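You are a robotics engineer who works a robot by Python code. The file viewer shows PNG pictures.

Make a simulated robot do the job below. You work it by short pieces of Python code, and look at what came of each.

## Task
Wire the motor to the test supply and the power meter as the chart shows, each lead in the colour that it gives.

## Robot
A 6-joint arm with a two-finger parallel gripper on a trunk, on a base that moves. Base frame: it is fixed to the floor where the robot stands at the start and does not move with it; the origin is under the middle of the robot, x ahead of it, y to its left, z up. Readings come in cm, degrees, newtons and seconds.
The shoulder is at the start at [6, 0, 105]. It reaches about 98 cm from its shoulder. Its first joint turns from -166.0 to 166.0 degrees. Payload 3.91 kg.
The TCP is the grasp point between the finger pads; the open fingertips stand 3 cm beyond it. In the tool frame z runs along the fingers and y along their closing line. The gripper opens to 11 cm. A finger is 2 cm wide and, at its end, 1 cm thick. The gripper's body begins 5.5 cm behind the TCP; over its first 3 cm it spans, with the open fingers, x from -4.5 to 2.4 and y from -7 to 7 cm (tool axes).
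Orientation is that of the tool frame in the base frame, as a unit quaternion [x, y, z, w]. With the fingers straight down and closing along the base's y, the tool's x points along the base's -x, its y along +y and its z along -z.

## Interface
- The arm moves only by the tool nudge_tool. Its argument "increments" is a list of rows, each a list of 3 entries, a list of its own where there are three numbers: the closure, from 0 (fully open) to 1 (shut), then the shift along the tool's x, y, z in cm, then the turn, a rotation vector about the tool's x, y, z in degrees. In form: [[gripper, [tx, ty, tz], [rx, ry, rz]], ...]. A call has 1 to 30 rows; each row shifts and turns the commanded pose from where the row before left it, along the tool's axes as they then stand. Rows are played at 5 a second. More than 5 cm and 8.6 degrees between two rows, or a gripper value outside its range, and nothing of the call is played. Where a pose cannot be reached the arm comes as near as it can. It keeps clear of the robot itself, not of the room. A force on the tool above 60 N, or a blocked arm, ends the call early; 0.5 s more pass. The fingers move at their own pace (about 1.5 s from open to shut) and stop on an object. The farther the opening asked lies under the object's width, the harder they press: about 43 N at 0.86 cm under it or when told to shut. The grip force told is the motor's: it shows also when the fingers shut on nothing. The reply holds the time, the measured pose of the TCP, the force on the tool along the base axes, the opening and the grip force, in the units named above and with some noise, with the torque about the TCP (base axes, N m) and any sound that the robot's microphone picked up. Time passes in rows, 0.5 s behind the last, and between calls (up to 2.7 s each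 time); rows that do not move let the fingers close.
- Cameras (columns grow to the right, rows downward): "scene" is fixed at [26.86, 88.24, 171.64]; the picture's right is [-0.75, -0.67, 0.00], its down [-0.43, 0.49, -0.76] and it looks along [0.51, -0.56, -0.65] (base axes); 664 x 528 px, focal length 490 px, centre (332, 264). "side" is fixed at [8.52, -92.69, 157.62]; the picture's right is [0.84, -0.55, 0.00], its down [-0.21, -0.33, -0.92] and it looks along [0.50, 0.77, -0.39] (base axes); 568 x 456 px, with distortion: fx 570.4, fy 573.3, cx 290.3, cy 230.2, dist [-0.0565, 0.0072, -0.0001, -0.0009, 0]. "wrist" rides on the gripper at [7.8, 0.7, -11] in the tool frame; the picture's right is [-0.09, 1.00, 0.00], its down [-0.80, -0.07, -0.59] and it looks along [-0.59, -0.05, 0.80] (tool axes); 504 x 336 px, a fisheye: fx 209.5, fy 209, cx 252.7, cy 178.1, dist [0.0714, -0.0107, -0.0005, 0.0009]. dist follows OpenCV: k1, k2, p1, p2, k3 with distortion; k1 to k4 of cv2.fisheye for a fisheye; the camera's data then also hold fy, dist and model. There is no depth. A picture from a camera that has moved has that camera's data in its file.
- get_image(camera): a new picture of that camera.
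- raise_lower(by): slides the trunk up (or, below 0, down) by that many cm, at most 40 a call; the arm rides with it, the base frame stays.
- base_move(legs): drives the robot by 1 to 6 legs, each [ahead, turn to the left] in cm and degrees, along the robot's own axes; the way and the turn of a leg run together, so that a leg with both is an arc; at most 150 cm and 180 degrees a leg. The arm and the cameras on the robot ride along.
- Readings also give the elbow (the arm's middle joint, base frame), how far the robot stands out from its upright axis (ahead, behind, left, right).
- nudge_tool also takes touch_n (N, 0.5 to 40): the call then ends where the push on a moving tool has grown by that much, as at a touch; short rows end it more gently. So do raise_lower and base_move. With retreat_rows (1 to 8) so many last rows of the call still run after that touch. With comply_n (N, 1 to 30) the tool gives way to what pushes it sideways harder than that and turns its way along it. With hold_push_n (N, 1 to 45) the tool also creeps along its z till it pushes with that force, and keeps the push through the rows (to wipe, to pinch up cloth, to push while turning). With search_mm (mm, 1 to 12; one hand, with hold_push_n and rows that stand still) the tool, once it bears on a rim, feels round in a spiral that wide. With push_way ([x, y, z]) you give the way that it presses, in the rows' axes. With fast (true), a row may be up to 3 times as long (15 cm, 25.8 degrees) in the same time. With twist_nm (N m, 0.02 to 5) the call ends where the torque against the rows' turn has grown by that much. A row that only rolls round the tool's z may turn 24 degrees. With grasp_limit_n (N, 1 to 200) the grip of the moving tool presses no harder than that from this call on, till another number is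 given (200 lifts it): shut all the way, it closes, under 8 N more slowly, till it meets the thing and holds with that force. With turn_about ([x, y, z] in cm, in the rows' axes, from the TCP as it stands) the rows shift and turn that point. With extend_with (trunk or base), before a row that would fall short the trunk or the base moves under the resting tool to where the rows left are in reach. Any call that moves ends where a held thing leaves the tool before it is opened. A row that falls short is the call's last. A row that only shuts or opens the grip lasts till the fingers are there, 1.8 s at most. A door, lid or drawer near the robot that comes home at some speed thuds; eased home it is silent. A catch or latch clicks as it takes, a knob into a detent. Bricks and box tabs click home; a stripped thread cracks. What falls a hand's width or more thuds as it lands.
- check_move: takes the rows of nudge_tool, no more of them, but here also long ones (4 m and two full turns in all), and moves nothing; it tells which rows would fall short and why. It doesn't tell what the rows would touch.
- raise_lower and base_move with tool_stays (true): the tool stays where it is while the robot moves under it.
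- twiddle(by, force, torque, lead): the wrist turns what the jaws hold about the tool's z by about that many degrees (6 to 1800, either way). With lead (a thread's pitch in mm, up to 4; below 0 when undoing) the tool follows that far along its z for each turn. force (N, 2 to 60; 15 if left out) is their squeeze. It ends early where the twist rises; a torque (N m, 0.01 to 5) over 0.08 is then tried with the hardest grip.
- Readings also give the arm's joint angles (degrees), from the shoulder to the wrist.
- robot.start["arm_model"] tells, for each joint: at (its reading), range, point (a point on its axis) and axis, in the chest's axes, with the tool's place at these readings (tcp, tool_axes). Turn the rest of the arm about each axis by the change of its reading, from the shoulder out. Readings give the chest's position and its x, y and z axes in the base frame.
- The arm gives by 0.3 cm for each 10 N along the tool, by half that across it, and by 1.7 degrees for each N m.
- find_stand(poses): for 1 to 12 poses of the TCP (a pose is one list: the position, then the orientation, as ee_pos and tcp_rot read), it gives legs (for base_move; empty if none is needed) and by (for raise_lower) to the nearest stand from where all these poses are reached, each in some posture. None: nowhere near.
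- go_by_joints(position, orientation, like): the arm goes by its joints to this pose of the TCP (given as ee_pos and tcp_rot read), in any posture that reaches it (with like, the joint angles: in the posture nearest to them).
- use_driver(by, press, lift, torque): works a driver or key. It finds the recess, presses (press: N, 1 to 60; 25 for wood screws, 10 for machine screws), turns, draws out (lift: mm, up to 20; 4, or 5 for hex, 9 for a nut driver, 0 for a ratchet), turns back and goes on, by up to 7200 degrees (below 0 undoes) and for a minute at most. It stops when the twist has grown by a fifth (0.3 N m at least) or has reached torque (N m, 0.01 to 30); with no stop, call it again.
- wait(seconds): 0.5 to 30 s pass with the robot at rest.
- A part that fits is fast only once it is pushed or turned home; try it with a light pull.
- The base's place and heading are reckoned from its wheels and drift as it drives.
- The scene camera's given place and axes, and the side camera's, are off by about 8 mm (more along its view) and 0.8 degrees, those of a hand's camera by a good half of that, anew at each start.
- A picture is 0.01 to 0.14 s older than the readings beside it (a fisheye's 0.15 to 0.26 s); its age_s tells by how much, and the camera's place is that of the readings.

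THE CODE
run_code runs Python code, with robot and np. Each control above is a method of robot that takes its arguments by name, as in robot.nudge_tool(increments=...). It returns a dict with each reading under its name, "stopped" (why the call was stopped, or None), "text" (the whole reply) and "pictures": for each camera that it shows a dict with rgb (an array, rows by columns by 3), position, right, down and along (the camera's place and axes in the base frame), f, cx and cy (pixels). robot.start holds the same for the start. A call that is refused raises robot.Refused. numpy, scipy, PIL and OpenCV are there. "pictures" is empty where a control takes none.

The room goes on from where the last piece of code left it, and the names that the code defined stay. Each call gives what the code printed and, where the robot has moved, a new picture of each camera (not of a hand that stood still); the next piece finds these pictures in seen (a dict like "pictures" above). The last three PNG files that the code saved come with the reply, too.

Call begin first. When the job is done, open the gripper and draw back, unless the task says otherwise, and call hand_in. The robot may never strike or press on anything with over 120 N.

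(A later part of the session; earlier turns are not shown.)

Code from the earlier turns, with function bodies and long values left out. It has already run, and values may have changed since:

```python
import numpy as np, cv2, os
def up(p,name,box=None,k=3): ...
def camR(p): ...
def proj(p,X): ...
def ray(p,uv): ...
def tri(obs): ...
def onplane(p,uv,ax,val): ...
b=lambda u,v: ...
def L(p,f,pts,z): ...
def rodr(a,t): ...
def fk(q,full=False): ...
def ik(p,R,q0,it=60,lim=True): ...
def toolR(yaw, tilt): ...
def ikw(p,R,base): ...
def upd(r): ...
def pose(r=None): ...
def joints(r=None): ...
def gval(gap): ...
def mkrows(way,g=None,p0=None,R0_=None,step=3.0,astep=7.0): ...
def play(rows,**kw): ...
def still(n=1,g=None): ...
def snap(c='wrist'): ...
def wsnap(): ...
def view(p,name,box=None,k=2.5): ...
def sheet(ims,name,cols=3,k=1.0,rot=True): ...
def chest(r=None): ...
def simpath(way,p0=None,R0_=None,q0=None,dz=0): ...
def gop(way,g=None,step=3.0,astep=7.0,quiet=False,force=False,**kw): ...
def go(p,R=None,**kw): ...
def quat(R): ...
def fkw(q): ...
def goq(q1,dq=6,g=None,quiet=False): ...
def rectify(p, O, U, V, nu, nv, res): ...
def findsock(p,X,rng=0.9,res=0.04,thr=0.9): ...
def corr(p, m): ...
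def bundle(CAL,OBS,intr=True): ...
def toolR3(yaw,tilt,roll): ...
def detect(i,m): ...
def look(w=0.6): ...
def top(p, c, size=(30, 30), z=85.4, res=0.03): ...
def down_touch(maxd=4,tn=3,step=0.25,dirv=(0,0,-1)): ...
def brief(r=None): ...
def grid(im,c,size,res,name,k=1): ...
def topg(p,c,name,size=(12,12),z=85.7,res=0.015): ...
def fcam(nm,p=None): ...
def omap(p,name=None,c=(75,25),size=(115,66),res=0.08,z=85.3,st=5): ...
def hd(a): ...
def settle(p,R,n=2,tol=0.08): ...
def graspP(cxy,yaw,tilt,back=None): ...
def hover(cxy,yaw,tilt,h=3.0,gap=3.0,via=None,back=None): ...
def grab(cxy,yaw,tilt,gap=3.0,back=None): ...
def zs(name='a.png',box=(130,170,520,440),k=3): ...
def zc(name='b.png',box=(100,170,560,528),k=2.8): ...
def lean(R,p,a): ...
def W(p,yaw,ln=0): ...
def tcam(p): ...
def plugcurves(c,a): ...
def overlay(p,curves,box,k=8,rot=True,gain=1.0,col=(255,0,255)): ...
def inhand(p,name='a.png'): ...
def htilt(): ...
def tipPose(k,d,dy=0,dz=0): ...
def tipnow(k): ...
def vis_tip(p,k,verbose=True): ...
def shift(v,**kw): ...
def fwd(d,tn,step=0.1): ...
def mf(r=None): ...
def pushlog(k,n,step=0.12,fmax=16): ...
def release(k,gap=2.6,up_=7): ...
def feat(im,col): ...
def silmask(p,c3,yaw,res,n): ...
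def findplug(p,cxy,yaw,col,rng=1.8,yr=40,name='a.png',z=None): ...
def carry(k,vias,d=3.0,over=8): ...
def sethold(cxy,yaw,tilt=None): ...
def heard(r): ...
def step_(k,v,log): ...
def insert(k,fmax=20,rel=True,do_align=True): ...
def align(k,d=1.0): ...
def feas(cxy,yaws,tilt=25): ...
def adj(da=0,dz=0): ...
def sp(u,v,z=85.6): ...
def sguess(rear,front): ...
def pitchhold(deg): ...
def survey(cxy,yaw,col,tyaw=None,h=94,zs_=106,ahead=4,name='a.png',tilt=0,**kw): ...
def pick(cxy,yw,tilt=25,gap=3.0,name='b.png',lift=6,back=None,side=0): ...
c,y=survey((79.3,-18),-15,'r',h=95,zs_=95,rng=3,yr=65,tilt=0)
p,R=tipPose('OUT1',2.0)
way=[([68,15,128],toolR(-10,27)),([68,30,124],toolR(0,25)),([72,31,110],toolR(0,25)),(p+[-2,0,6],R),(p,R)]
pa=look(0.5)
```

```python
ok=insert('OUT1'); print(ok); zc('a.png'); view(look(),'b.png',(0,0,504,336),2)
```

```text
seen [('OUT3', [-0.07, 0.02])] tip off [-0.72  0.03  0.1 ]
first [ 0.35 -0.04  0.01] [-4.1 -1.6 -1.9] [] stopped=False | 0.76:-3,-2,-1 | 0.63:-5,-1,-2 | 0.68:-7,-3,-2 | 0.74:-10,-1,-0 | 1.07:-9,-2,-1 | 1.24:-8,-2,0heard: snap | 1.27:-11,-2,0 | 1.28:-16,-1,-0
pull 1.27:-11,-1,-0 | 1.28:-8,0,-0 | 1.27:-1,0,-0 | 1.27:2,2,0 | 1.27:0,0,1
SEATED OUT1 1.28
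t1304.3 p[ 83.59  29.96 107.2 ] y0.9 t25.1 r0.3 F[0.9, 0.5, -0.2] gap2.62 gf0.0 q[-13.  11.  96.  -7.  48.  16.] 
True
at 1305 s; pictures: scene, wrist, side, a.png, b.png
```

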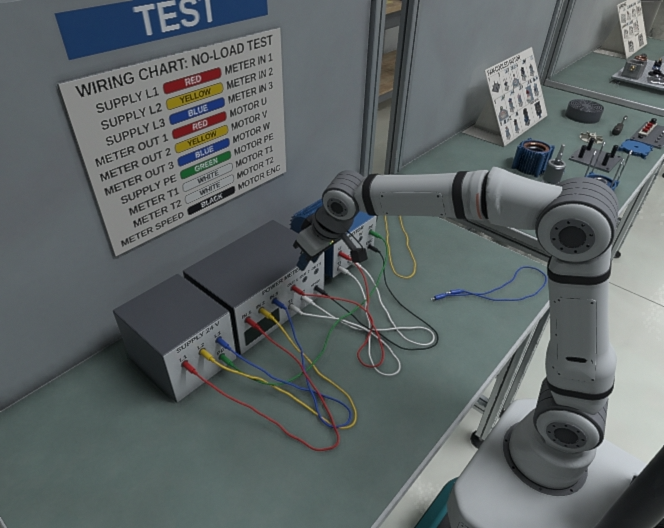

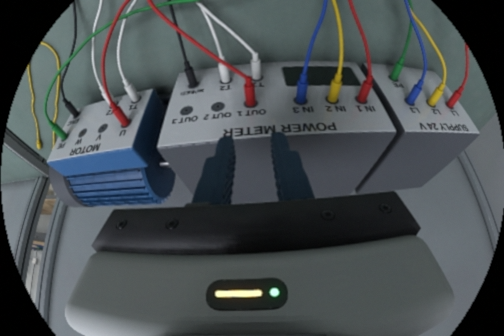

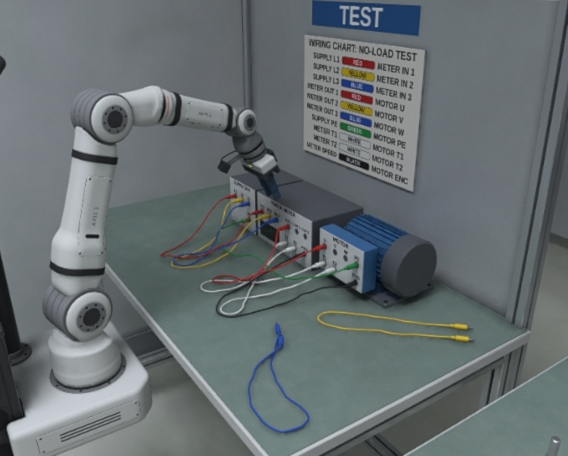

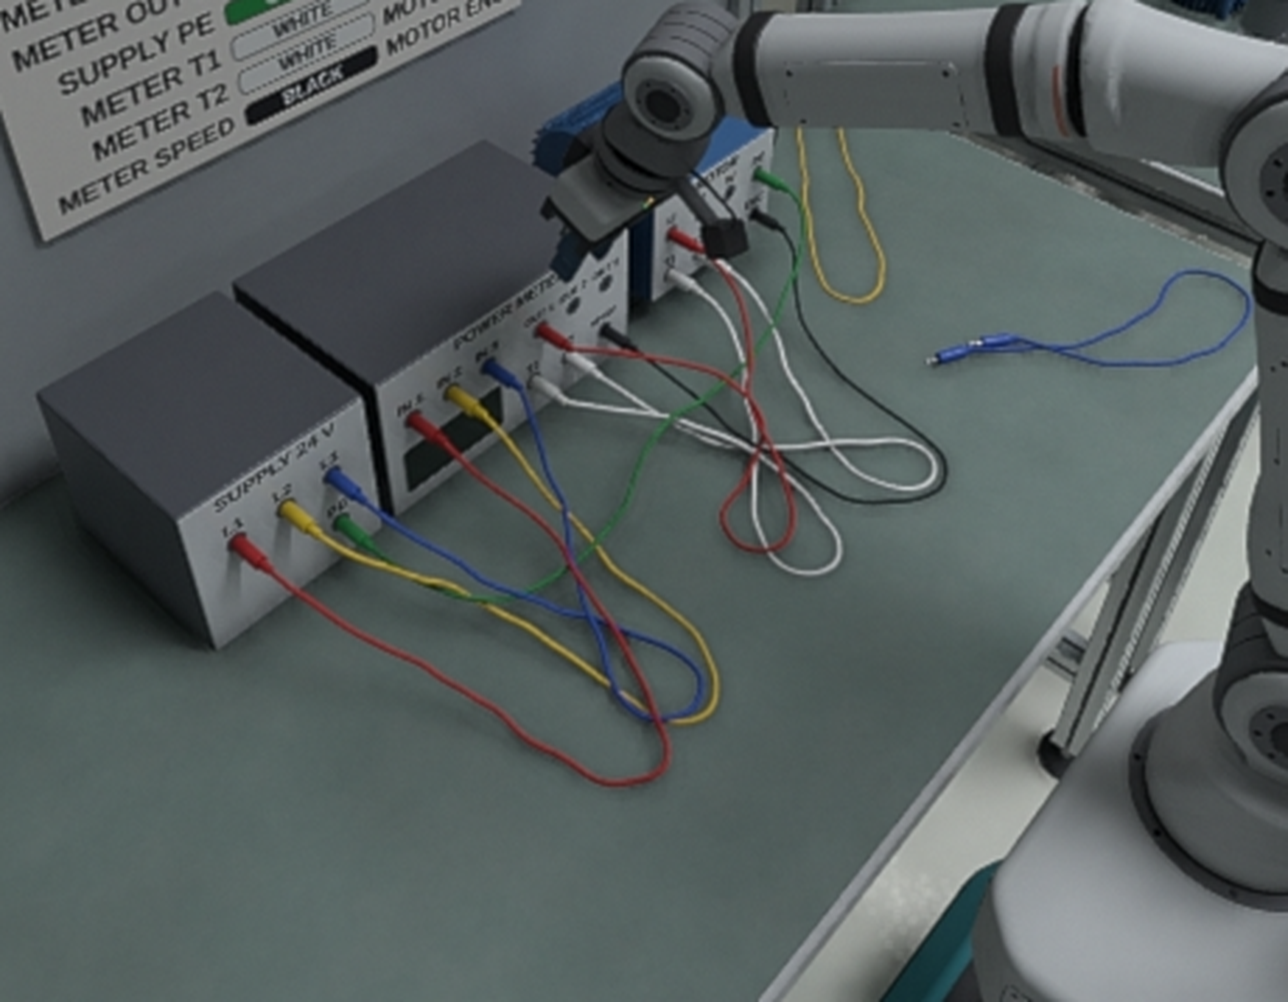

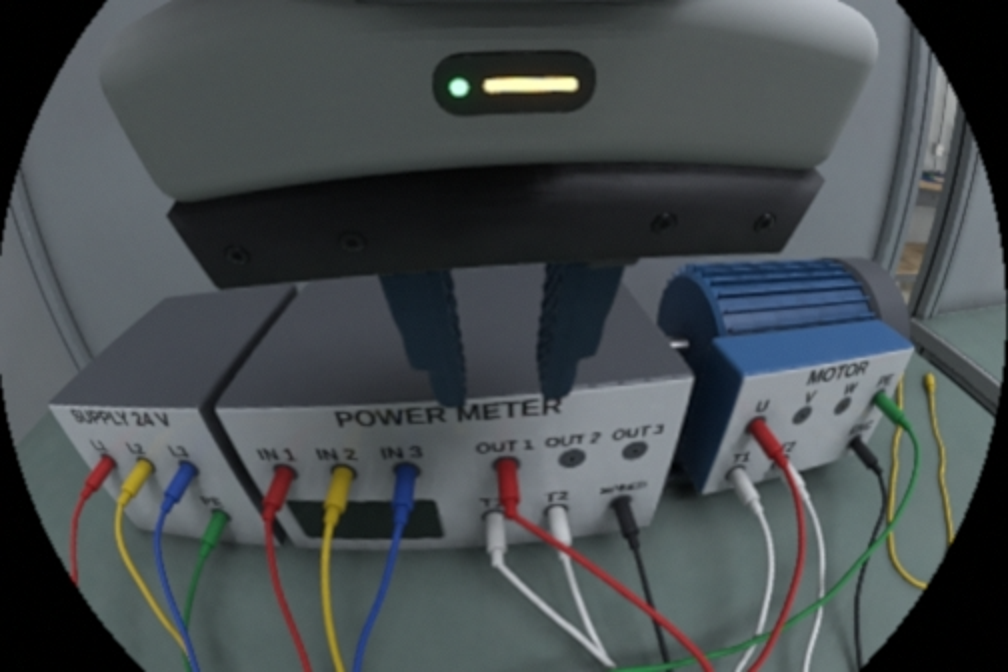

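```python
print(chest()[0])
for dz in (0,6,10,14,18):
    out=[]
    for cc in ((98.4,-26.3),(101.8,-22.9)):
        p,R=graspP(cc,-48,25)
        ps=np.array([cc[0],cc[1],96])+hd(-48)*1
        way=[([76,10,112],toolR(-20,25)),([80,-15,104],toolR(-45,20)),(ps,toolR(-48,15)),(p+[0,0,5],R),(p,R),(p+[0,0,8],R),([78,-15,110],toolR(-40,25))]
        out.append(simpath(way,dz=dz))
    print(dz,out)
```

```text
[22.28 18.33 94.61]
0 [{'ok': False, 'err': np.float64(3.2902), 'margin': np.float64(0.0), 'q6min': np.float64(48.6), 'qend': array([ 19., 118.,   2., -48., 115.,  13.])}, {'ok': False, 'err': np.float64(3.4338), 'margin': np.float64(0.0), 'q6min': np.float64(48.6), 'qend': array([  31.,  118.,    2.,  -50.,  115., -124.])}]
6 [{'ok': False, 'err': np.float64(3.0984), 'margin': np.float64(0.0), 'q6min': np.float64(39.8), 'qend': array([ 48., 118.,   2.,  40., 115., -14.])}, {'ok': False, 'err': np.float64(3.2167), 'margin': np.float64(0.0), 'q6min': np.float64(39.8), 'qend': array([ 34., 118.,   2.,  38., 115., 132.])}]
10 [{'ok': False, 'err': np.float64(0.0828), 'margin': np.float64(21.4), 'q6min': np.float64(34.1), 'qend': array([33., 19., 97., -5., 39., 10.])}, {'ok': False, 'err': np.float64(2.8733), 'margin': np.float64(0.0), 'q6min': np.float64(34.1), 'qend': array([ 21., 118.,   2., -23., 115.,  58.])}]
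14 [{'ok': False, 'err': np.float64(2.4567), 'margin': np.float64(0.0), 'q6min': np.float64(28.4), 'qend': array([ 30., 118.,   2.,  13., 115.,  74.])}, {'ok': False, 'err': np.float64(2.2953), 'margin': np.float64(0.0), 'q6min': np.float64(28.4), 'qend': array([ 32., 118.,   2., -20., 115., -29.])}]
18 [{'ok': False, 'err': np.float64(0.0648), 'margin': np.float64(10.0), 'q6min': np.float64(22.8), 'qend': array([ 33.,  24., 103.,  -6.,  28.,  12.])}, {'ok': False, 'err': np.float64(2.1337), 'margin': np.float64(0.0), 'q6min': np.float64(22.8), 'qend': array([ 36., 118.,   2.,  -3., 115., -14.])}]
at 1305 s; pictures: none, as the robot has not moved
```

```python
gop([([76,26,112],toolR(0,22)),([74,0,113],toolR(-25,10)),([77,-12,106],toolR(-38,5)),([82,-16,97],toolR(-38,2))],g=gval(2.4),quiet=True)
hover((88.4,-16.6),-38,0,3,2.4,via=95)
pa=look(); topg(pa,(88.4,-16.6),'a.png',(12,12),85.2,0.02)
```

```text
t1313.3 p[ 88.57 -16.54  91.06] y-38.2 t0.3 r-0.0 F[0.9, -0.2, -0.1] gap2.44 gf0.0 q[31. 50. 56. -0. 74.  8.]
at 1314 s; pictures: scene, wrist, side, a.png
```

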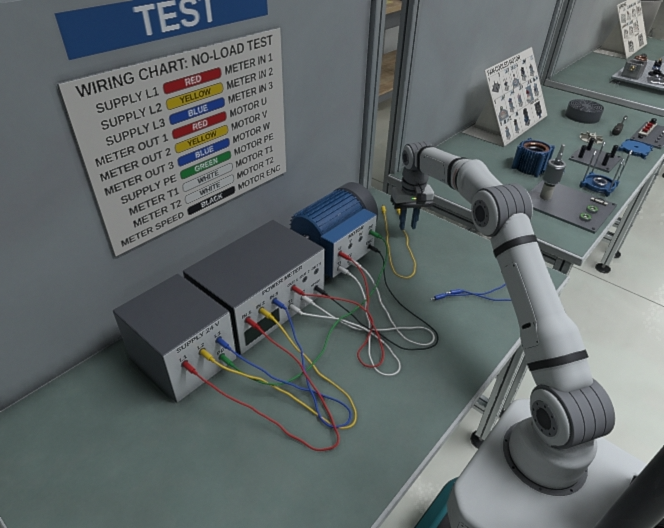

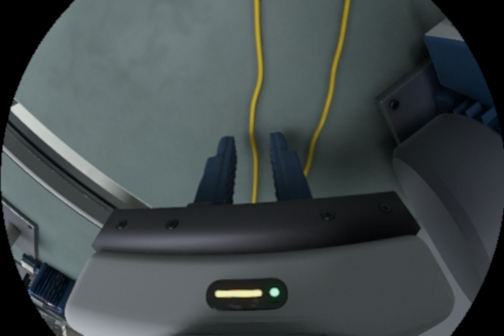

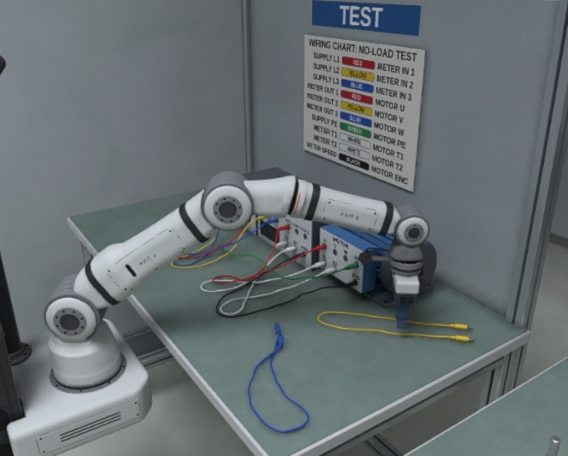

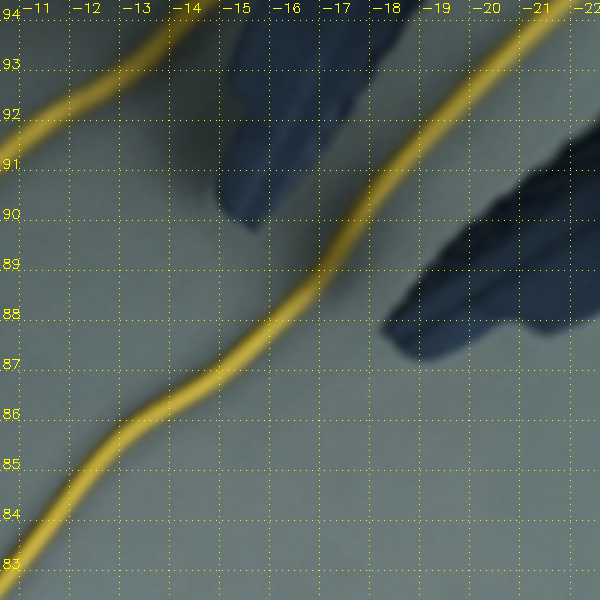

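```python
grab((88.4,-16.6),-38,0,2.4)
p,R=pose()
gop([(p+[-1,0,0.6],None),([69,-20,88.7],toolR(-25,0))],step=0.5,touch_n=3.5)
play(still(3,gval(3))); p,R=pose(); gop([(p+[0,0,8],None)],step=1.5)
omap(fcam('side'),'b.png',(76,-5),(60,64),0.07)
```

```text
t1318.5 p[ 88.27 -16.66  87.93] y-37.7 t-0.3 r0.0 F[-0.8, 0.0, 0.9] gap2.44 gf0.1 q[31. 51. 58.  0. 71.  7.] ["stopped in row 7: the force on the tool changed by as much as was asked; the commanded pose now lies on the row's line, as far along as the tool got"]
above table -0.07
t1319.7 p[ 88.3  -16.65  87.93] y-37.7 t-0.3 r0.0 F[1.6, 0.3, 0.0] gap0.24 gf42.7 q[31. 51. 58.  0. 71.  7.] ['mean force: [0.19, 0.32, 0.66]']
t1328.8 p[ 69.11 -19.81  88.53] y-25.3 t0.1 r-0.2 F[-0.2, -0.7, -0.6] gap0.24 gf42.8 q[ 44.  30.  95.  -0.  55. -18.] 
t1331.6 p[ 69.02 -19.86  96.66] y-25.2 t0.4 r0.2 F[-0.6, -0.2, 0.4] gap2.95 gf0.0 q[ 44.  26.  89.   0.  65. -18.]
at 1332 s; pictures: scene, wrist, side, b.png
```

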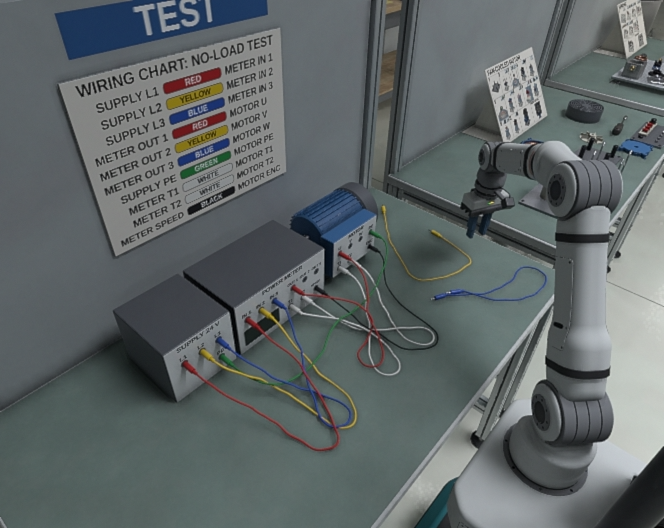

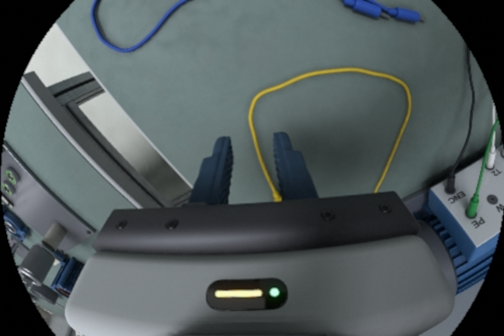

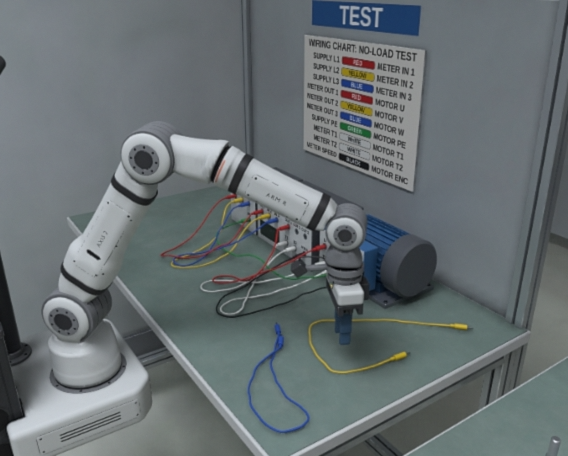

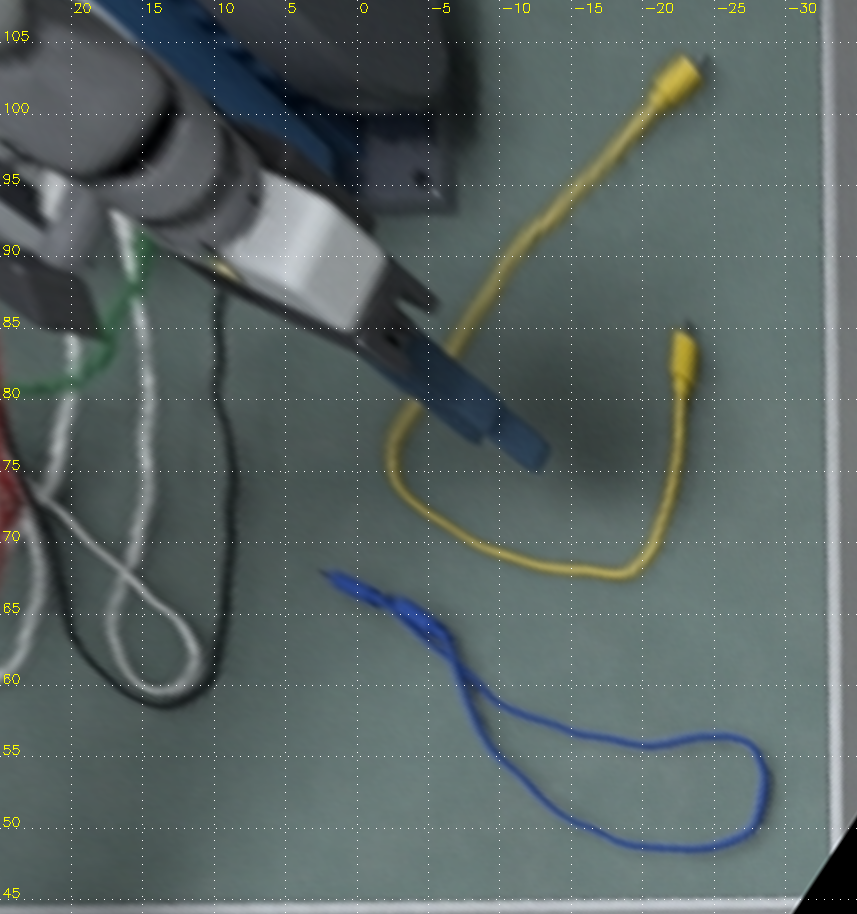

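```python
c,y=survey((82.7,-23),-3,'y',h=94,zs_=96,rng=2,yr=30,tilt=4)
feas(c,[y])
```

```text
t1335.1 p[ 86.7  -23.2   93.78] y-3.1 t3.7 r-0.0 F[0.4, -0.5, 0.2] gap5.93 gf0.1 q[ 37.  51.  48.   2.  77. -33.] ['mean force: [-0.37, 0.17, 0.08]']
plug [ 82.5  -22.92] yaw -6.0 score 56.9
-6.0 [ 43.  37.  87.  24.  38. -53.] 0.0
at 1335 s; pictures: scene, wrist, side, a.png
```

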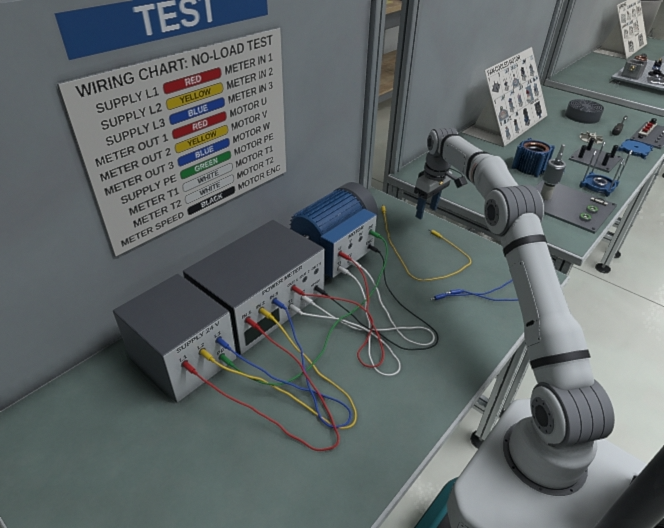

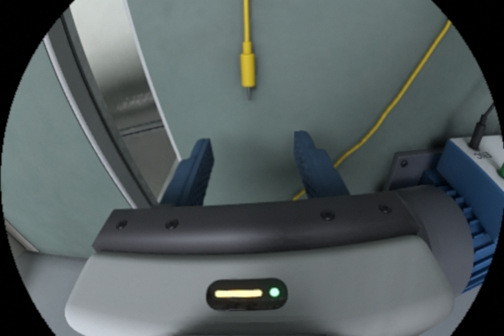

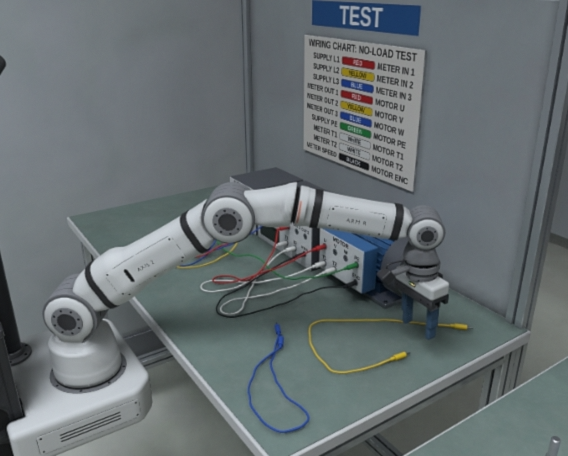

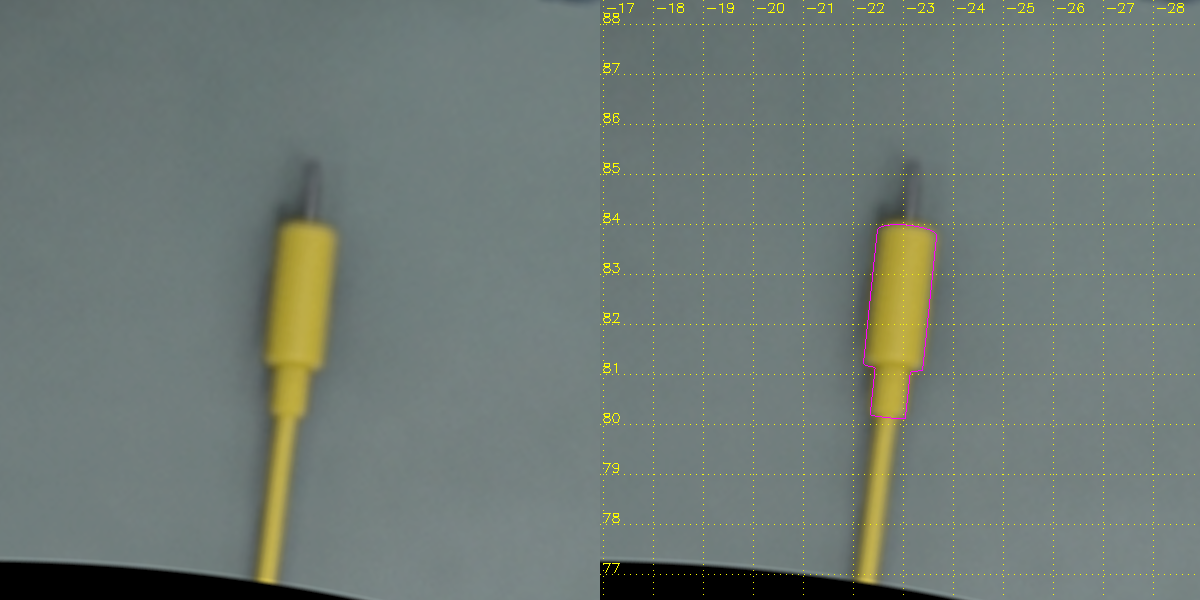

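```python
pick(c,y,25,2.8)
for way in ([([72,-22,110],toolR(-20,25)),([62,-20,128],toolR(-35,28)),([60,-20,136],toolR(-40,32))],):
    print(simpath(way))
```

```text
t1341.0 p[ 81.18 -22.75  88.06] y-6.0 t25.1 r0.0 F[-0.1, 0.4, 1.2] gap2.88 gf0.0 q[ 43.  37.  87.  24.  38. -53.] ["stopped in row 7: the force on the tool changed by as much as was asked; the commanded pose now lies on the row's line, as far along as the tool got"]
above table -0.06
t1342.1 p[ 81.18 -22.74  88.09] y-6.0 t25.1 r0.0 F[-1.4, -0.9, 0.9] gap1.0 gf43.1 q[ 43.  37.  87.  24.  38. -53.] ['mean force: [-0.18, -0.17, 0.95]']
held centre [-0.14  0.    2.85] along 1.33 tilt 25.1
t1344.8 p[ 81.16 -22.7   94.17] y-6.0 t25.1 r0.0 F[-0.8, -0.5, -0.2] gap1.01 gf43.0 q[ 43.  33.  84.  21.  45. -49.] ['mean force: [0.02, 0.33, 0.1]']
{'ok': True, 'err': np.float64(0.0), 'margin': np.float64(30.9), 'q6min': np.float64(45.1), 'qend': array([ 54.,   5.,  60.,   7.,  84., -12.])}
at 1345 s; pictures: scene, wrist, side, b.png
```

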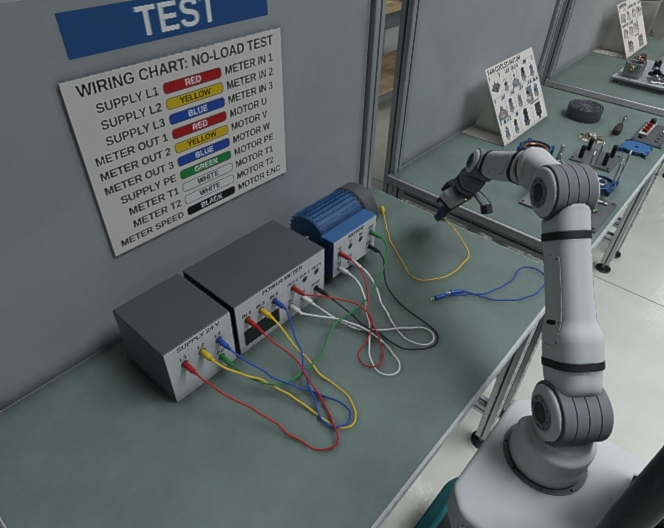

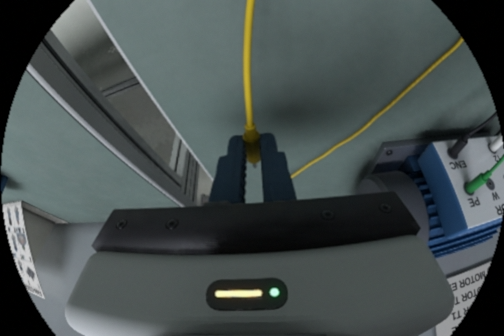

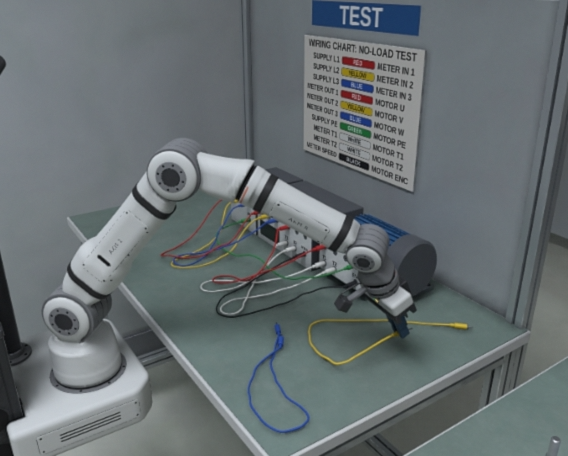

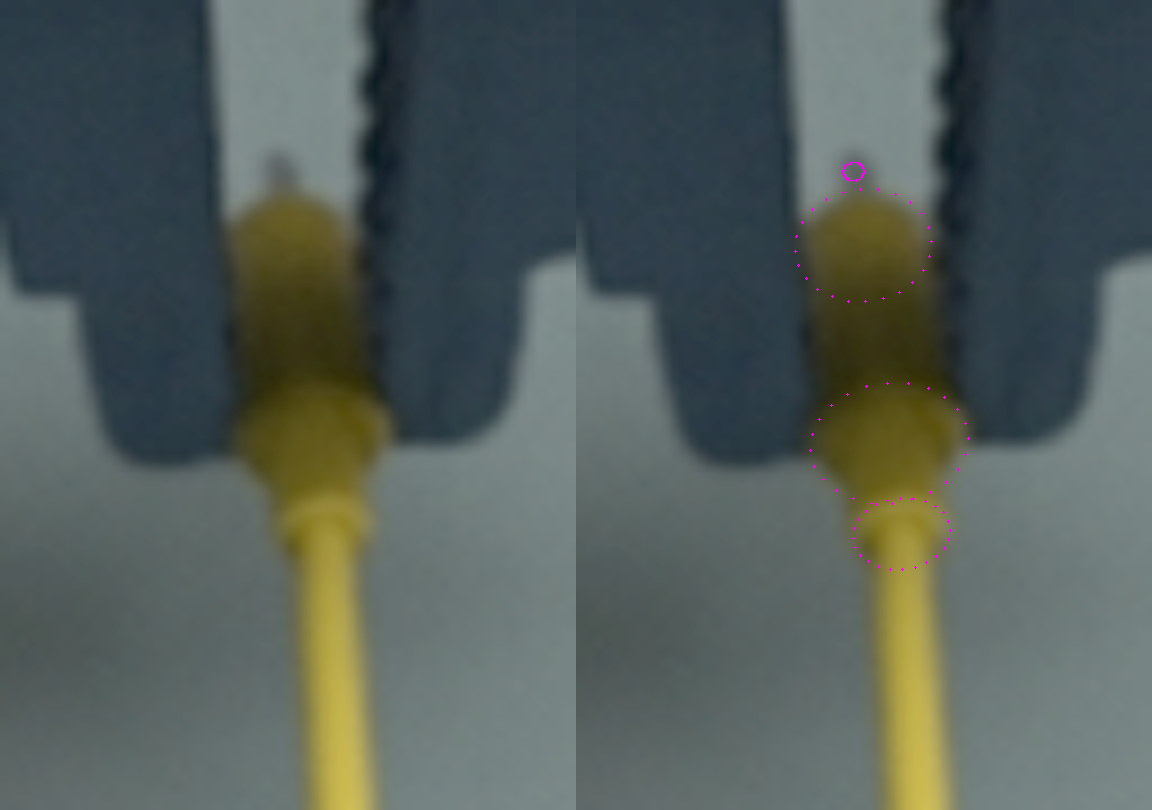

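```python
gop([([72,-22,110],toolR(-20,25)),([62,-20,128],toolR(-35,28)),([58,-20,135],toolR(-40,32))],step=0.8,astep=3,touch_n=4)
omap(fcam('side'),'b.png',(76,-5),(60,64),0.07)
```

```text
t1364.7 p[ 57.86 -20.13 135.01] y-39.9 t32.0 r-0.1 F[-0.1, 0.1, 0.9] gap1.01 gf43.5 q[ 57.   2.  65.   8.  82. -15.]
at 1365 s; pictures: scene, wrist, side, b.png
```

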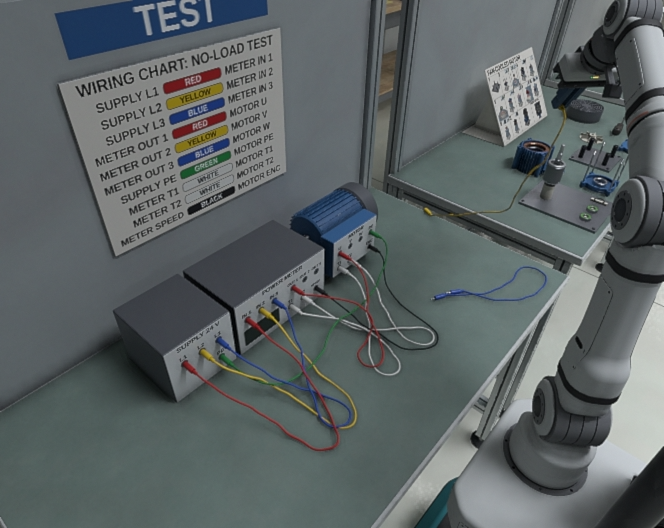

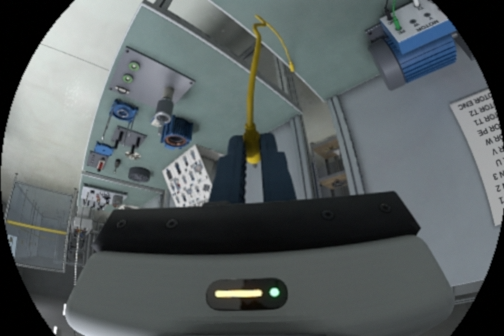

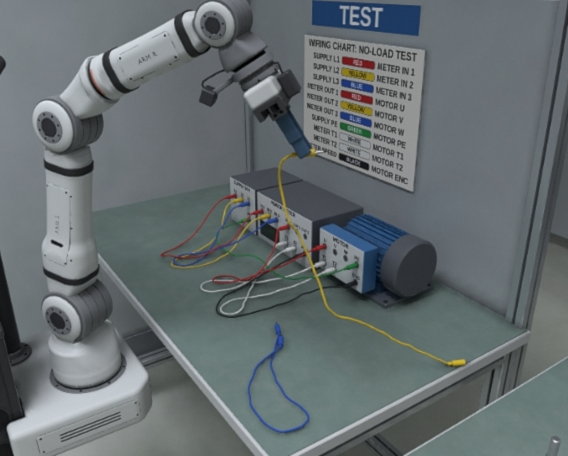

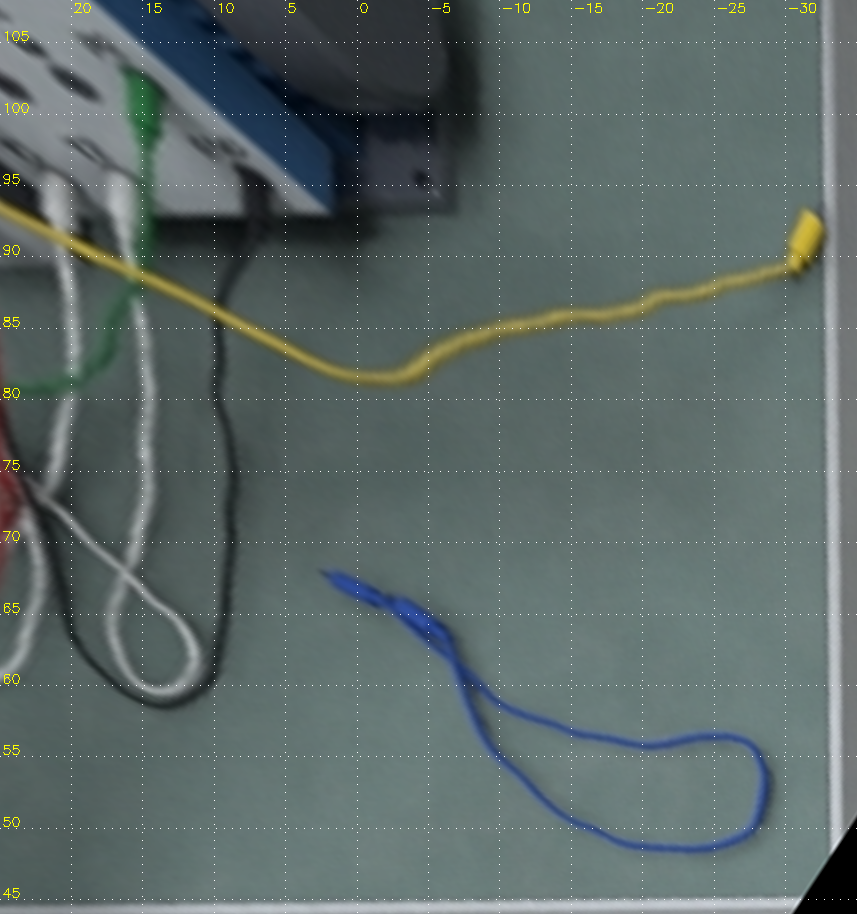

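```python
way=[([60,-8,135],toolR(-35,32)),([60,4,135],toolR(-25,32))]
print(simpath(way)); gop(way,step=0.8,astep=3,touch_n=4)
omap(fcam('side'),'b.png',(76,-5),(60,64),0.07)
```

```text
{'ok': True, 'err': np.float64(0.0), 'margin': np.float64(33.1), 'q6min': np.float64(80.7), 'qend': array([ 25., -17.,  83.,  -0.,  82.,   1.])}
t1375.8 p[ 59.94   3.87 134.94] y-25.0 t32.0 r-0.1 F[-0.3, -1.2, -0.2] gap1.01 gf43.0 q[ 25. -17.  84.  -0.  82.   1.]
at 1376 s; pictures: scene, wrist, side, b.png
```

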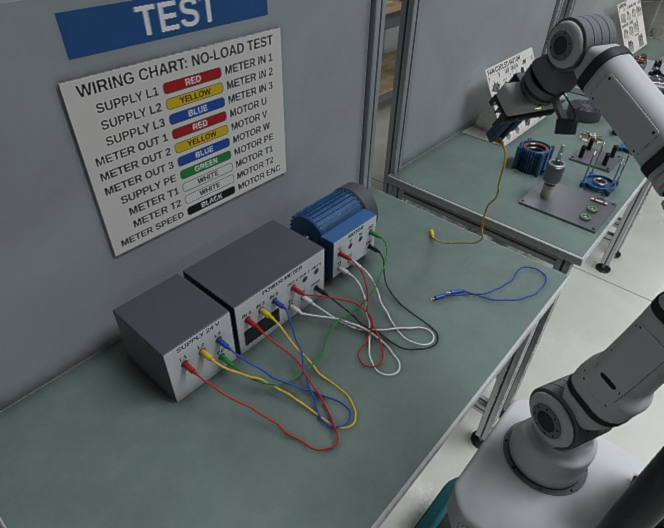

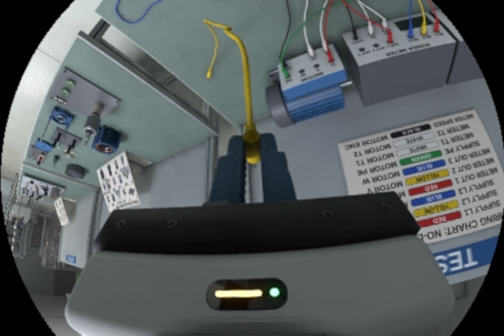

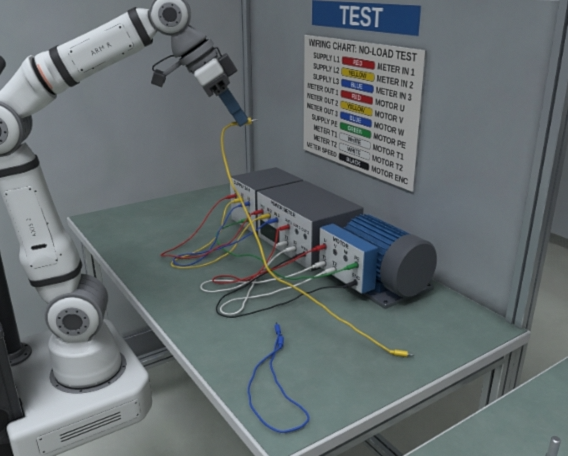

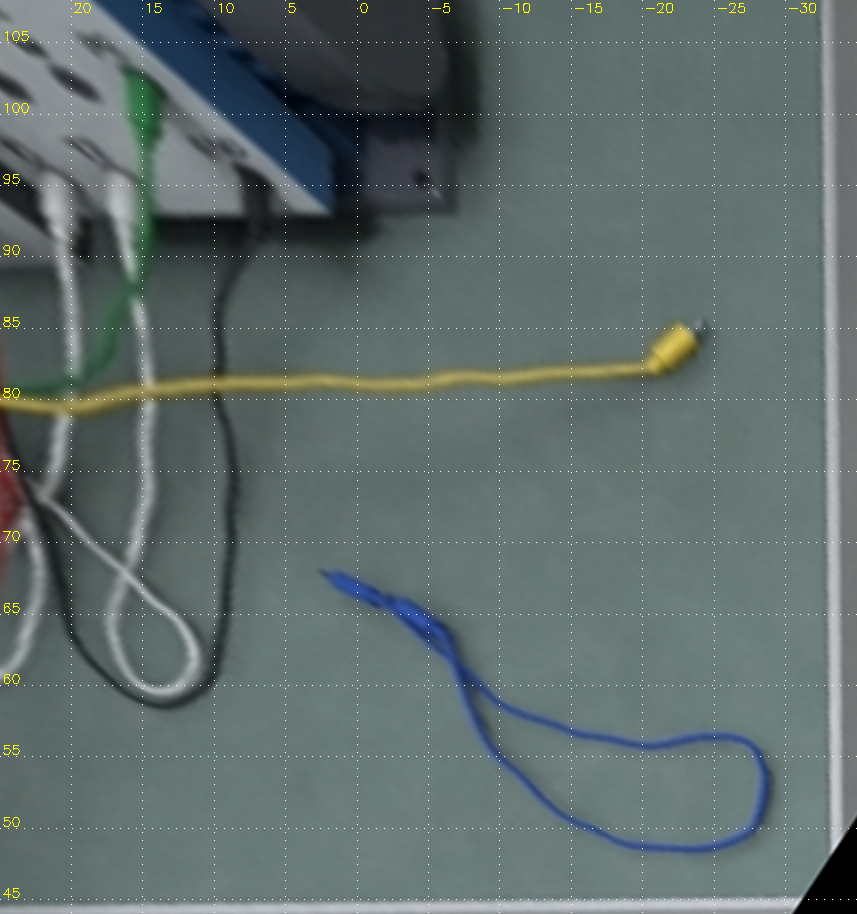

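```python
p,R=tipPose('OUT2',2.0)
way=[([66,18,122],toolR(-10,27)),([72,25,110],toolR(0,25)),(p+[-1.5,0,6],R),(p,R)]
print(simpath(way)); gop(way,step=1.0,astep=3,touch_n=5); play(still(2))
pa=look(0.5); print(vis_tip(pa,'OUT2')); view(pa,'b.png',(130,60,380,260),4); zs('a.png',(190,190,490,440),4)
```

```text
{'ok': True, 'err': np.float64(0.0), 'margin': np.float64(34.2), 'q6min': np.float64(32.8), 'qend': array([ -8.,  15., 108.,  -7.,  33.,  13.])}
t1398.8 p[83.61 25.93 97.16] y0.4 t25.1 r0.1 F[-0.5, -0.9, -0.2] gap1.03 gf43.2 q[ -9.  15. 108.  -6.  33.  14.] 
seen [('V', [-0.04, -0.12])] tip off [-2.    0.35  0.15]
[-2.    0.35  0.15]
at 1400 s; pictures: scene, wrist, side, b.png, a.png
```

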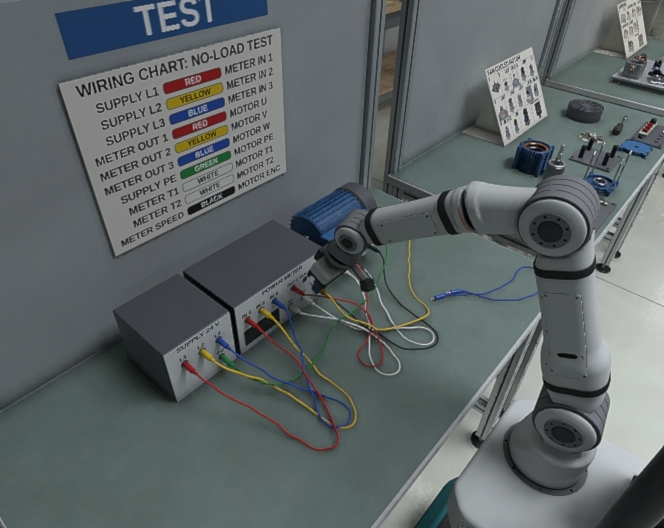

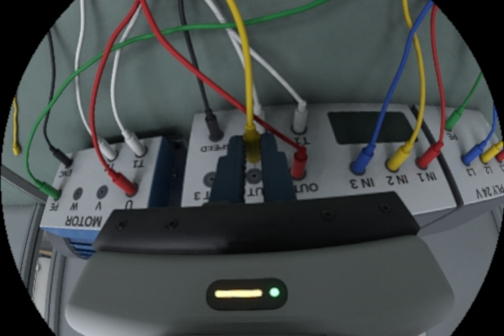

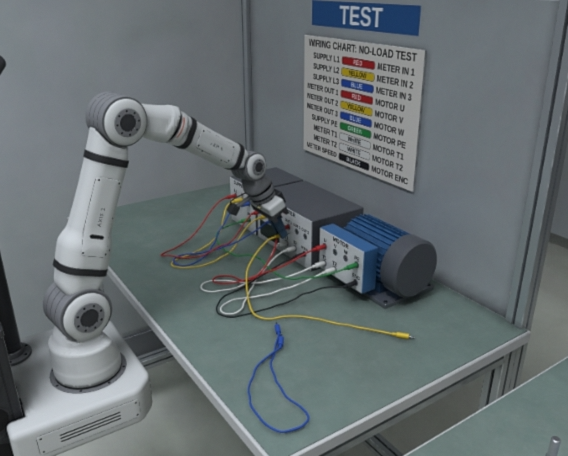

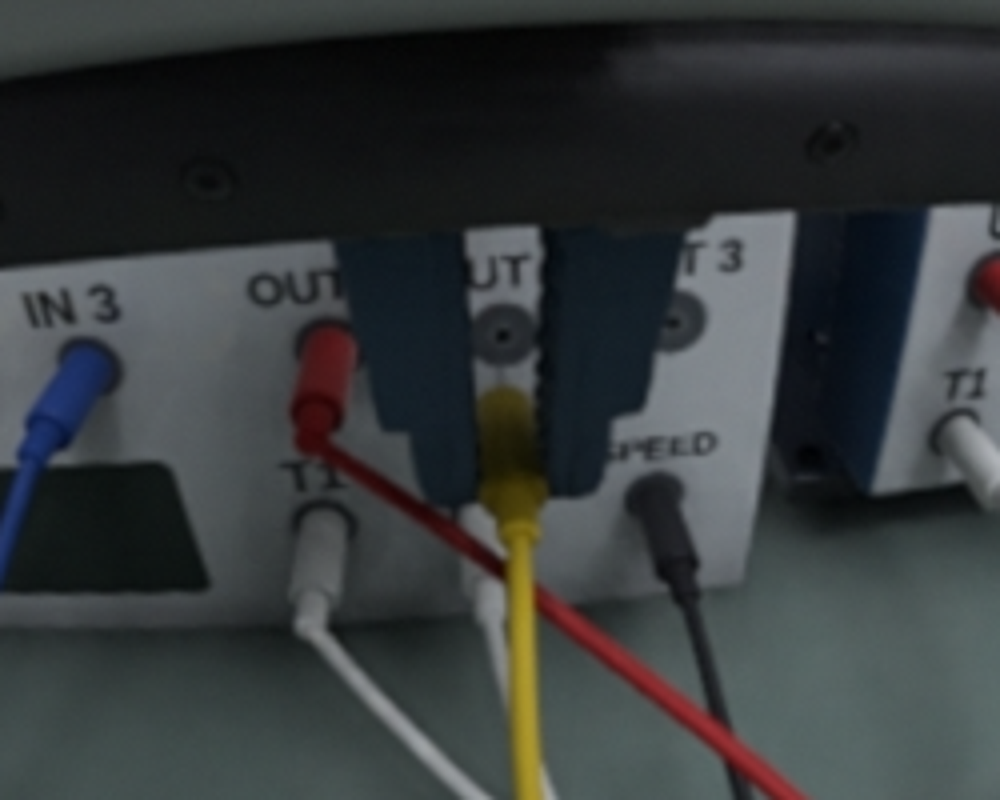

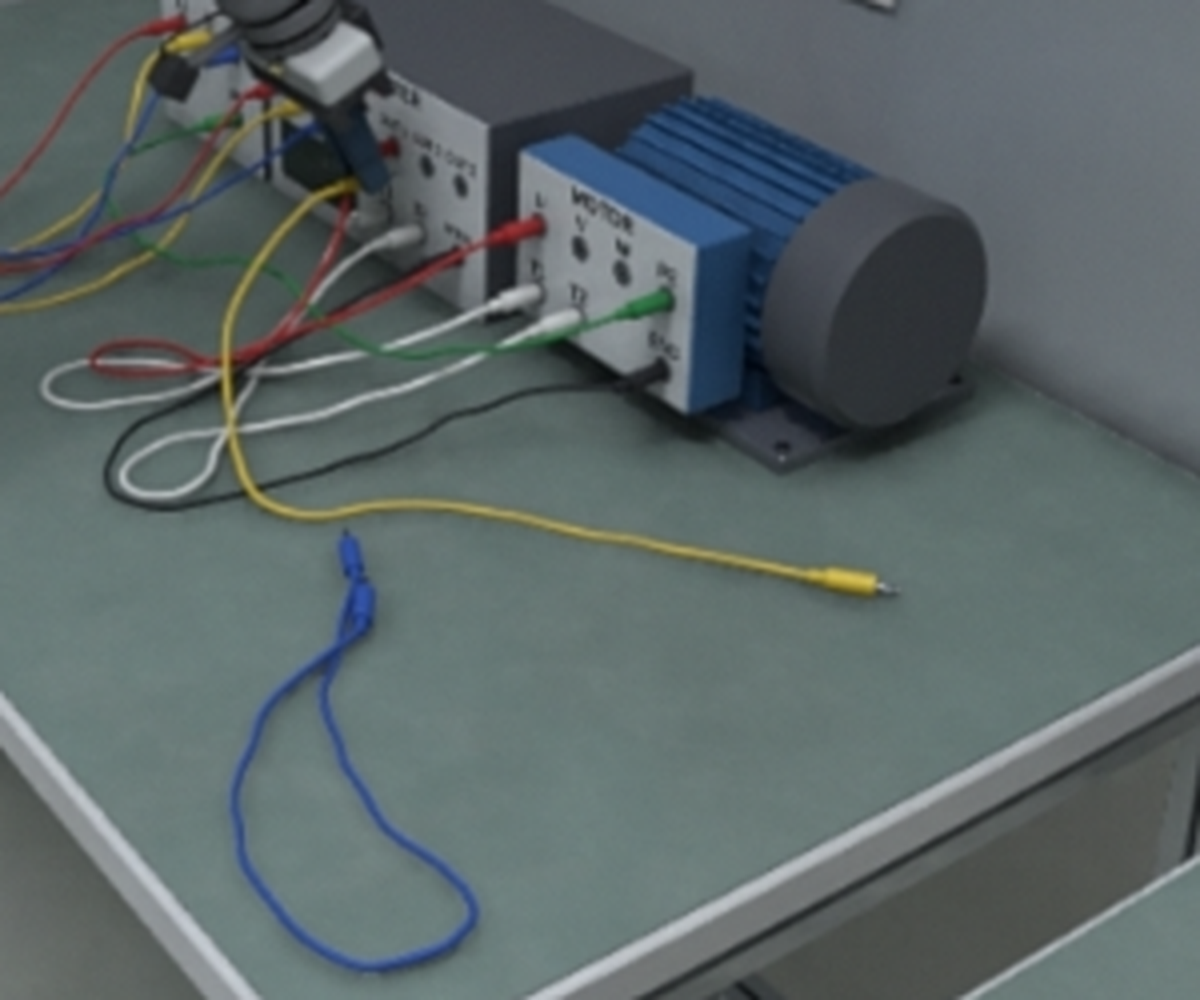

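```python
ok=insert('OUT2'); print(ok); zc('a.png'); view(look(),'b.png',(0,0,504,336),2)
```

```text
seen [('V', [0.13, -0.1])] tip off [-0.82  0.15  0.07]
seen [('V', [-0.02, -0.09])] tip off [-0.87  0.17  0.08]
seen [('V', [-0.09, -0.05])] tip off [-0.84  0.04 -0.  ]
first [0.27 0.09 0.05] [-2.5 -1.   0.4] [] stopped=False | 0.39:-3,1,0 | 0.68:-3,1,1 | 0.65:-6,1,1 | 0.84:-8,1,1 | 0.89:-10,1,2 | 1.05:-8,1,1 | 1.16:-9,-0,0heard: snap | 1.17:-11,1,0 | 1.17:-15,1,0
pull 1.17:-11,0,-0 | 1.17:-6,-1,0 | 1.16:-4,0,1 | 1.17:-0,1,3 | 1.16:-0,-0,1 | 1.16:3,-0,0 | 1.16:0,-0,1
SEATED OUT2 1.17
t1423.9 p[ 83.63  25.89 107.22] y0.9 t25.3 r0.2 F[0.3, 0.2, -0.1] gap2.64 gf0.0 q[-8. 10. 98. -4. 47. 10.] 
True
at 1425 s; pictures: scene, wrist, side, a.png, b.png
```

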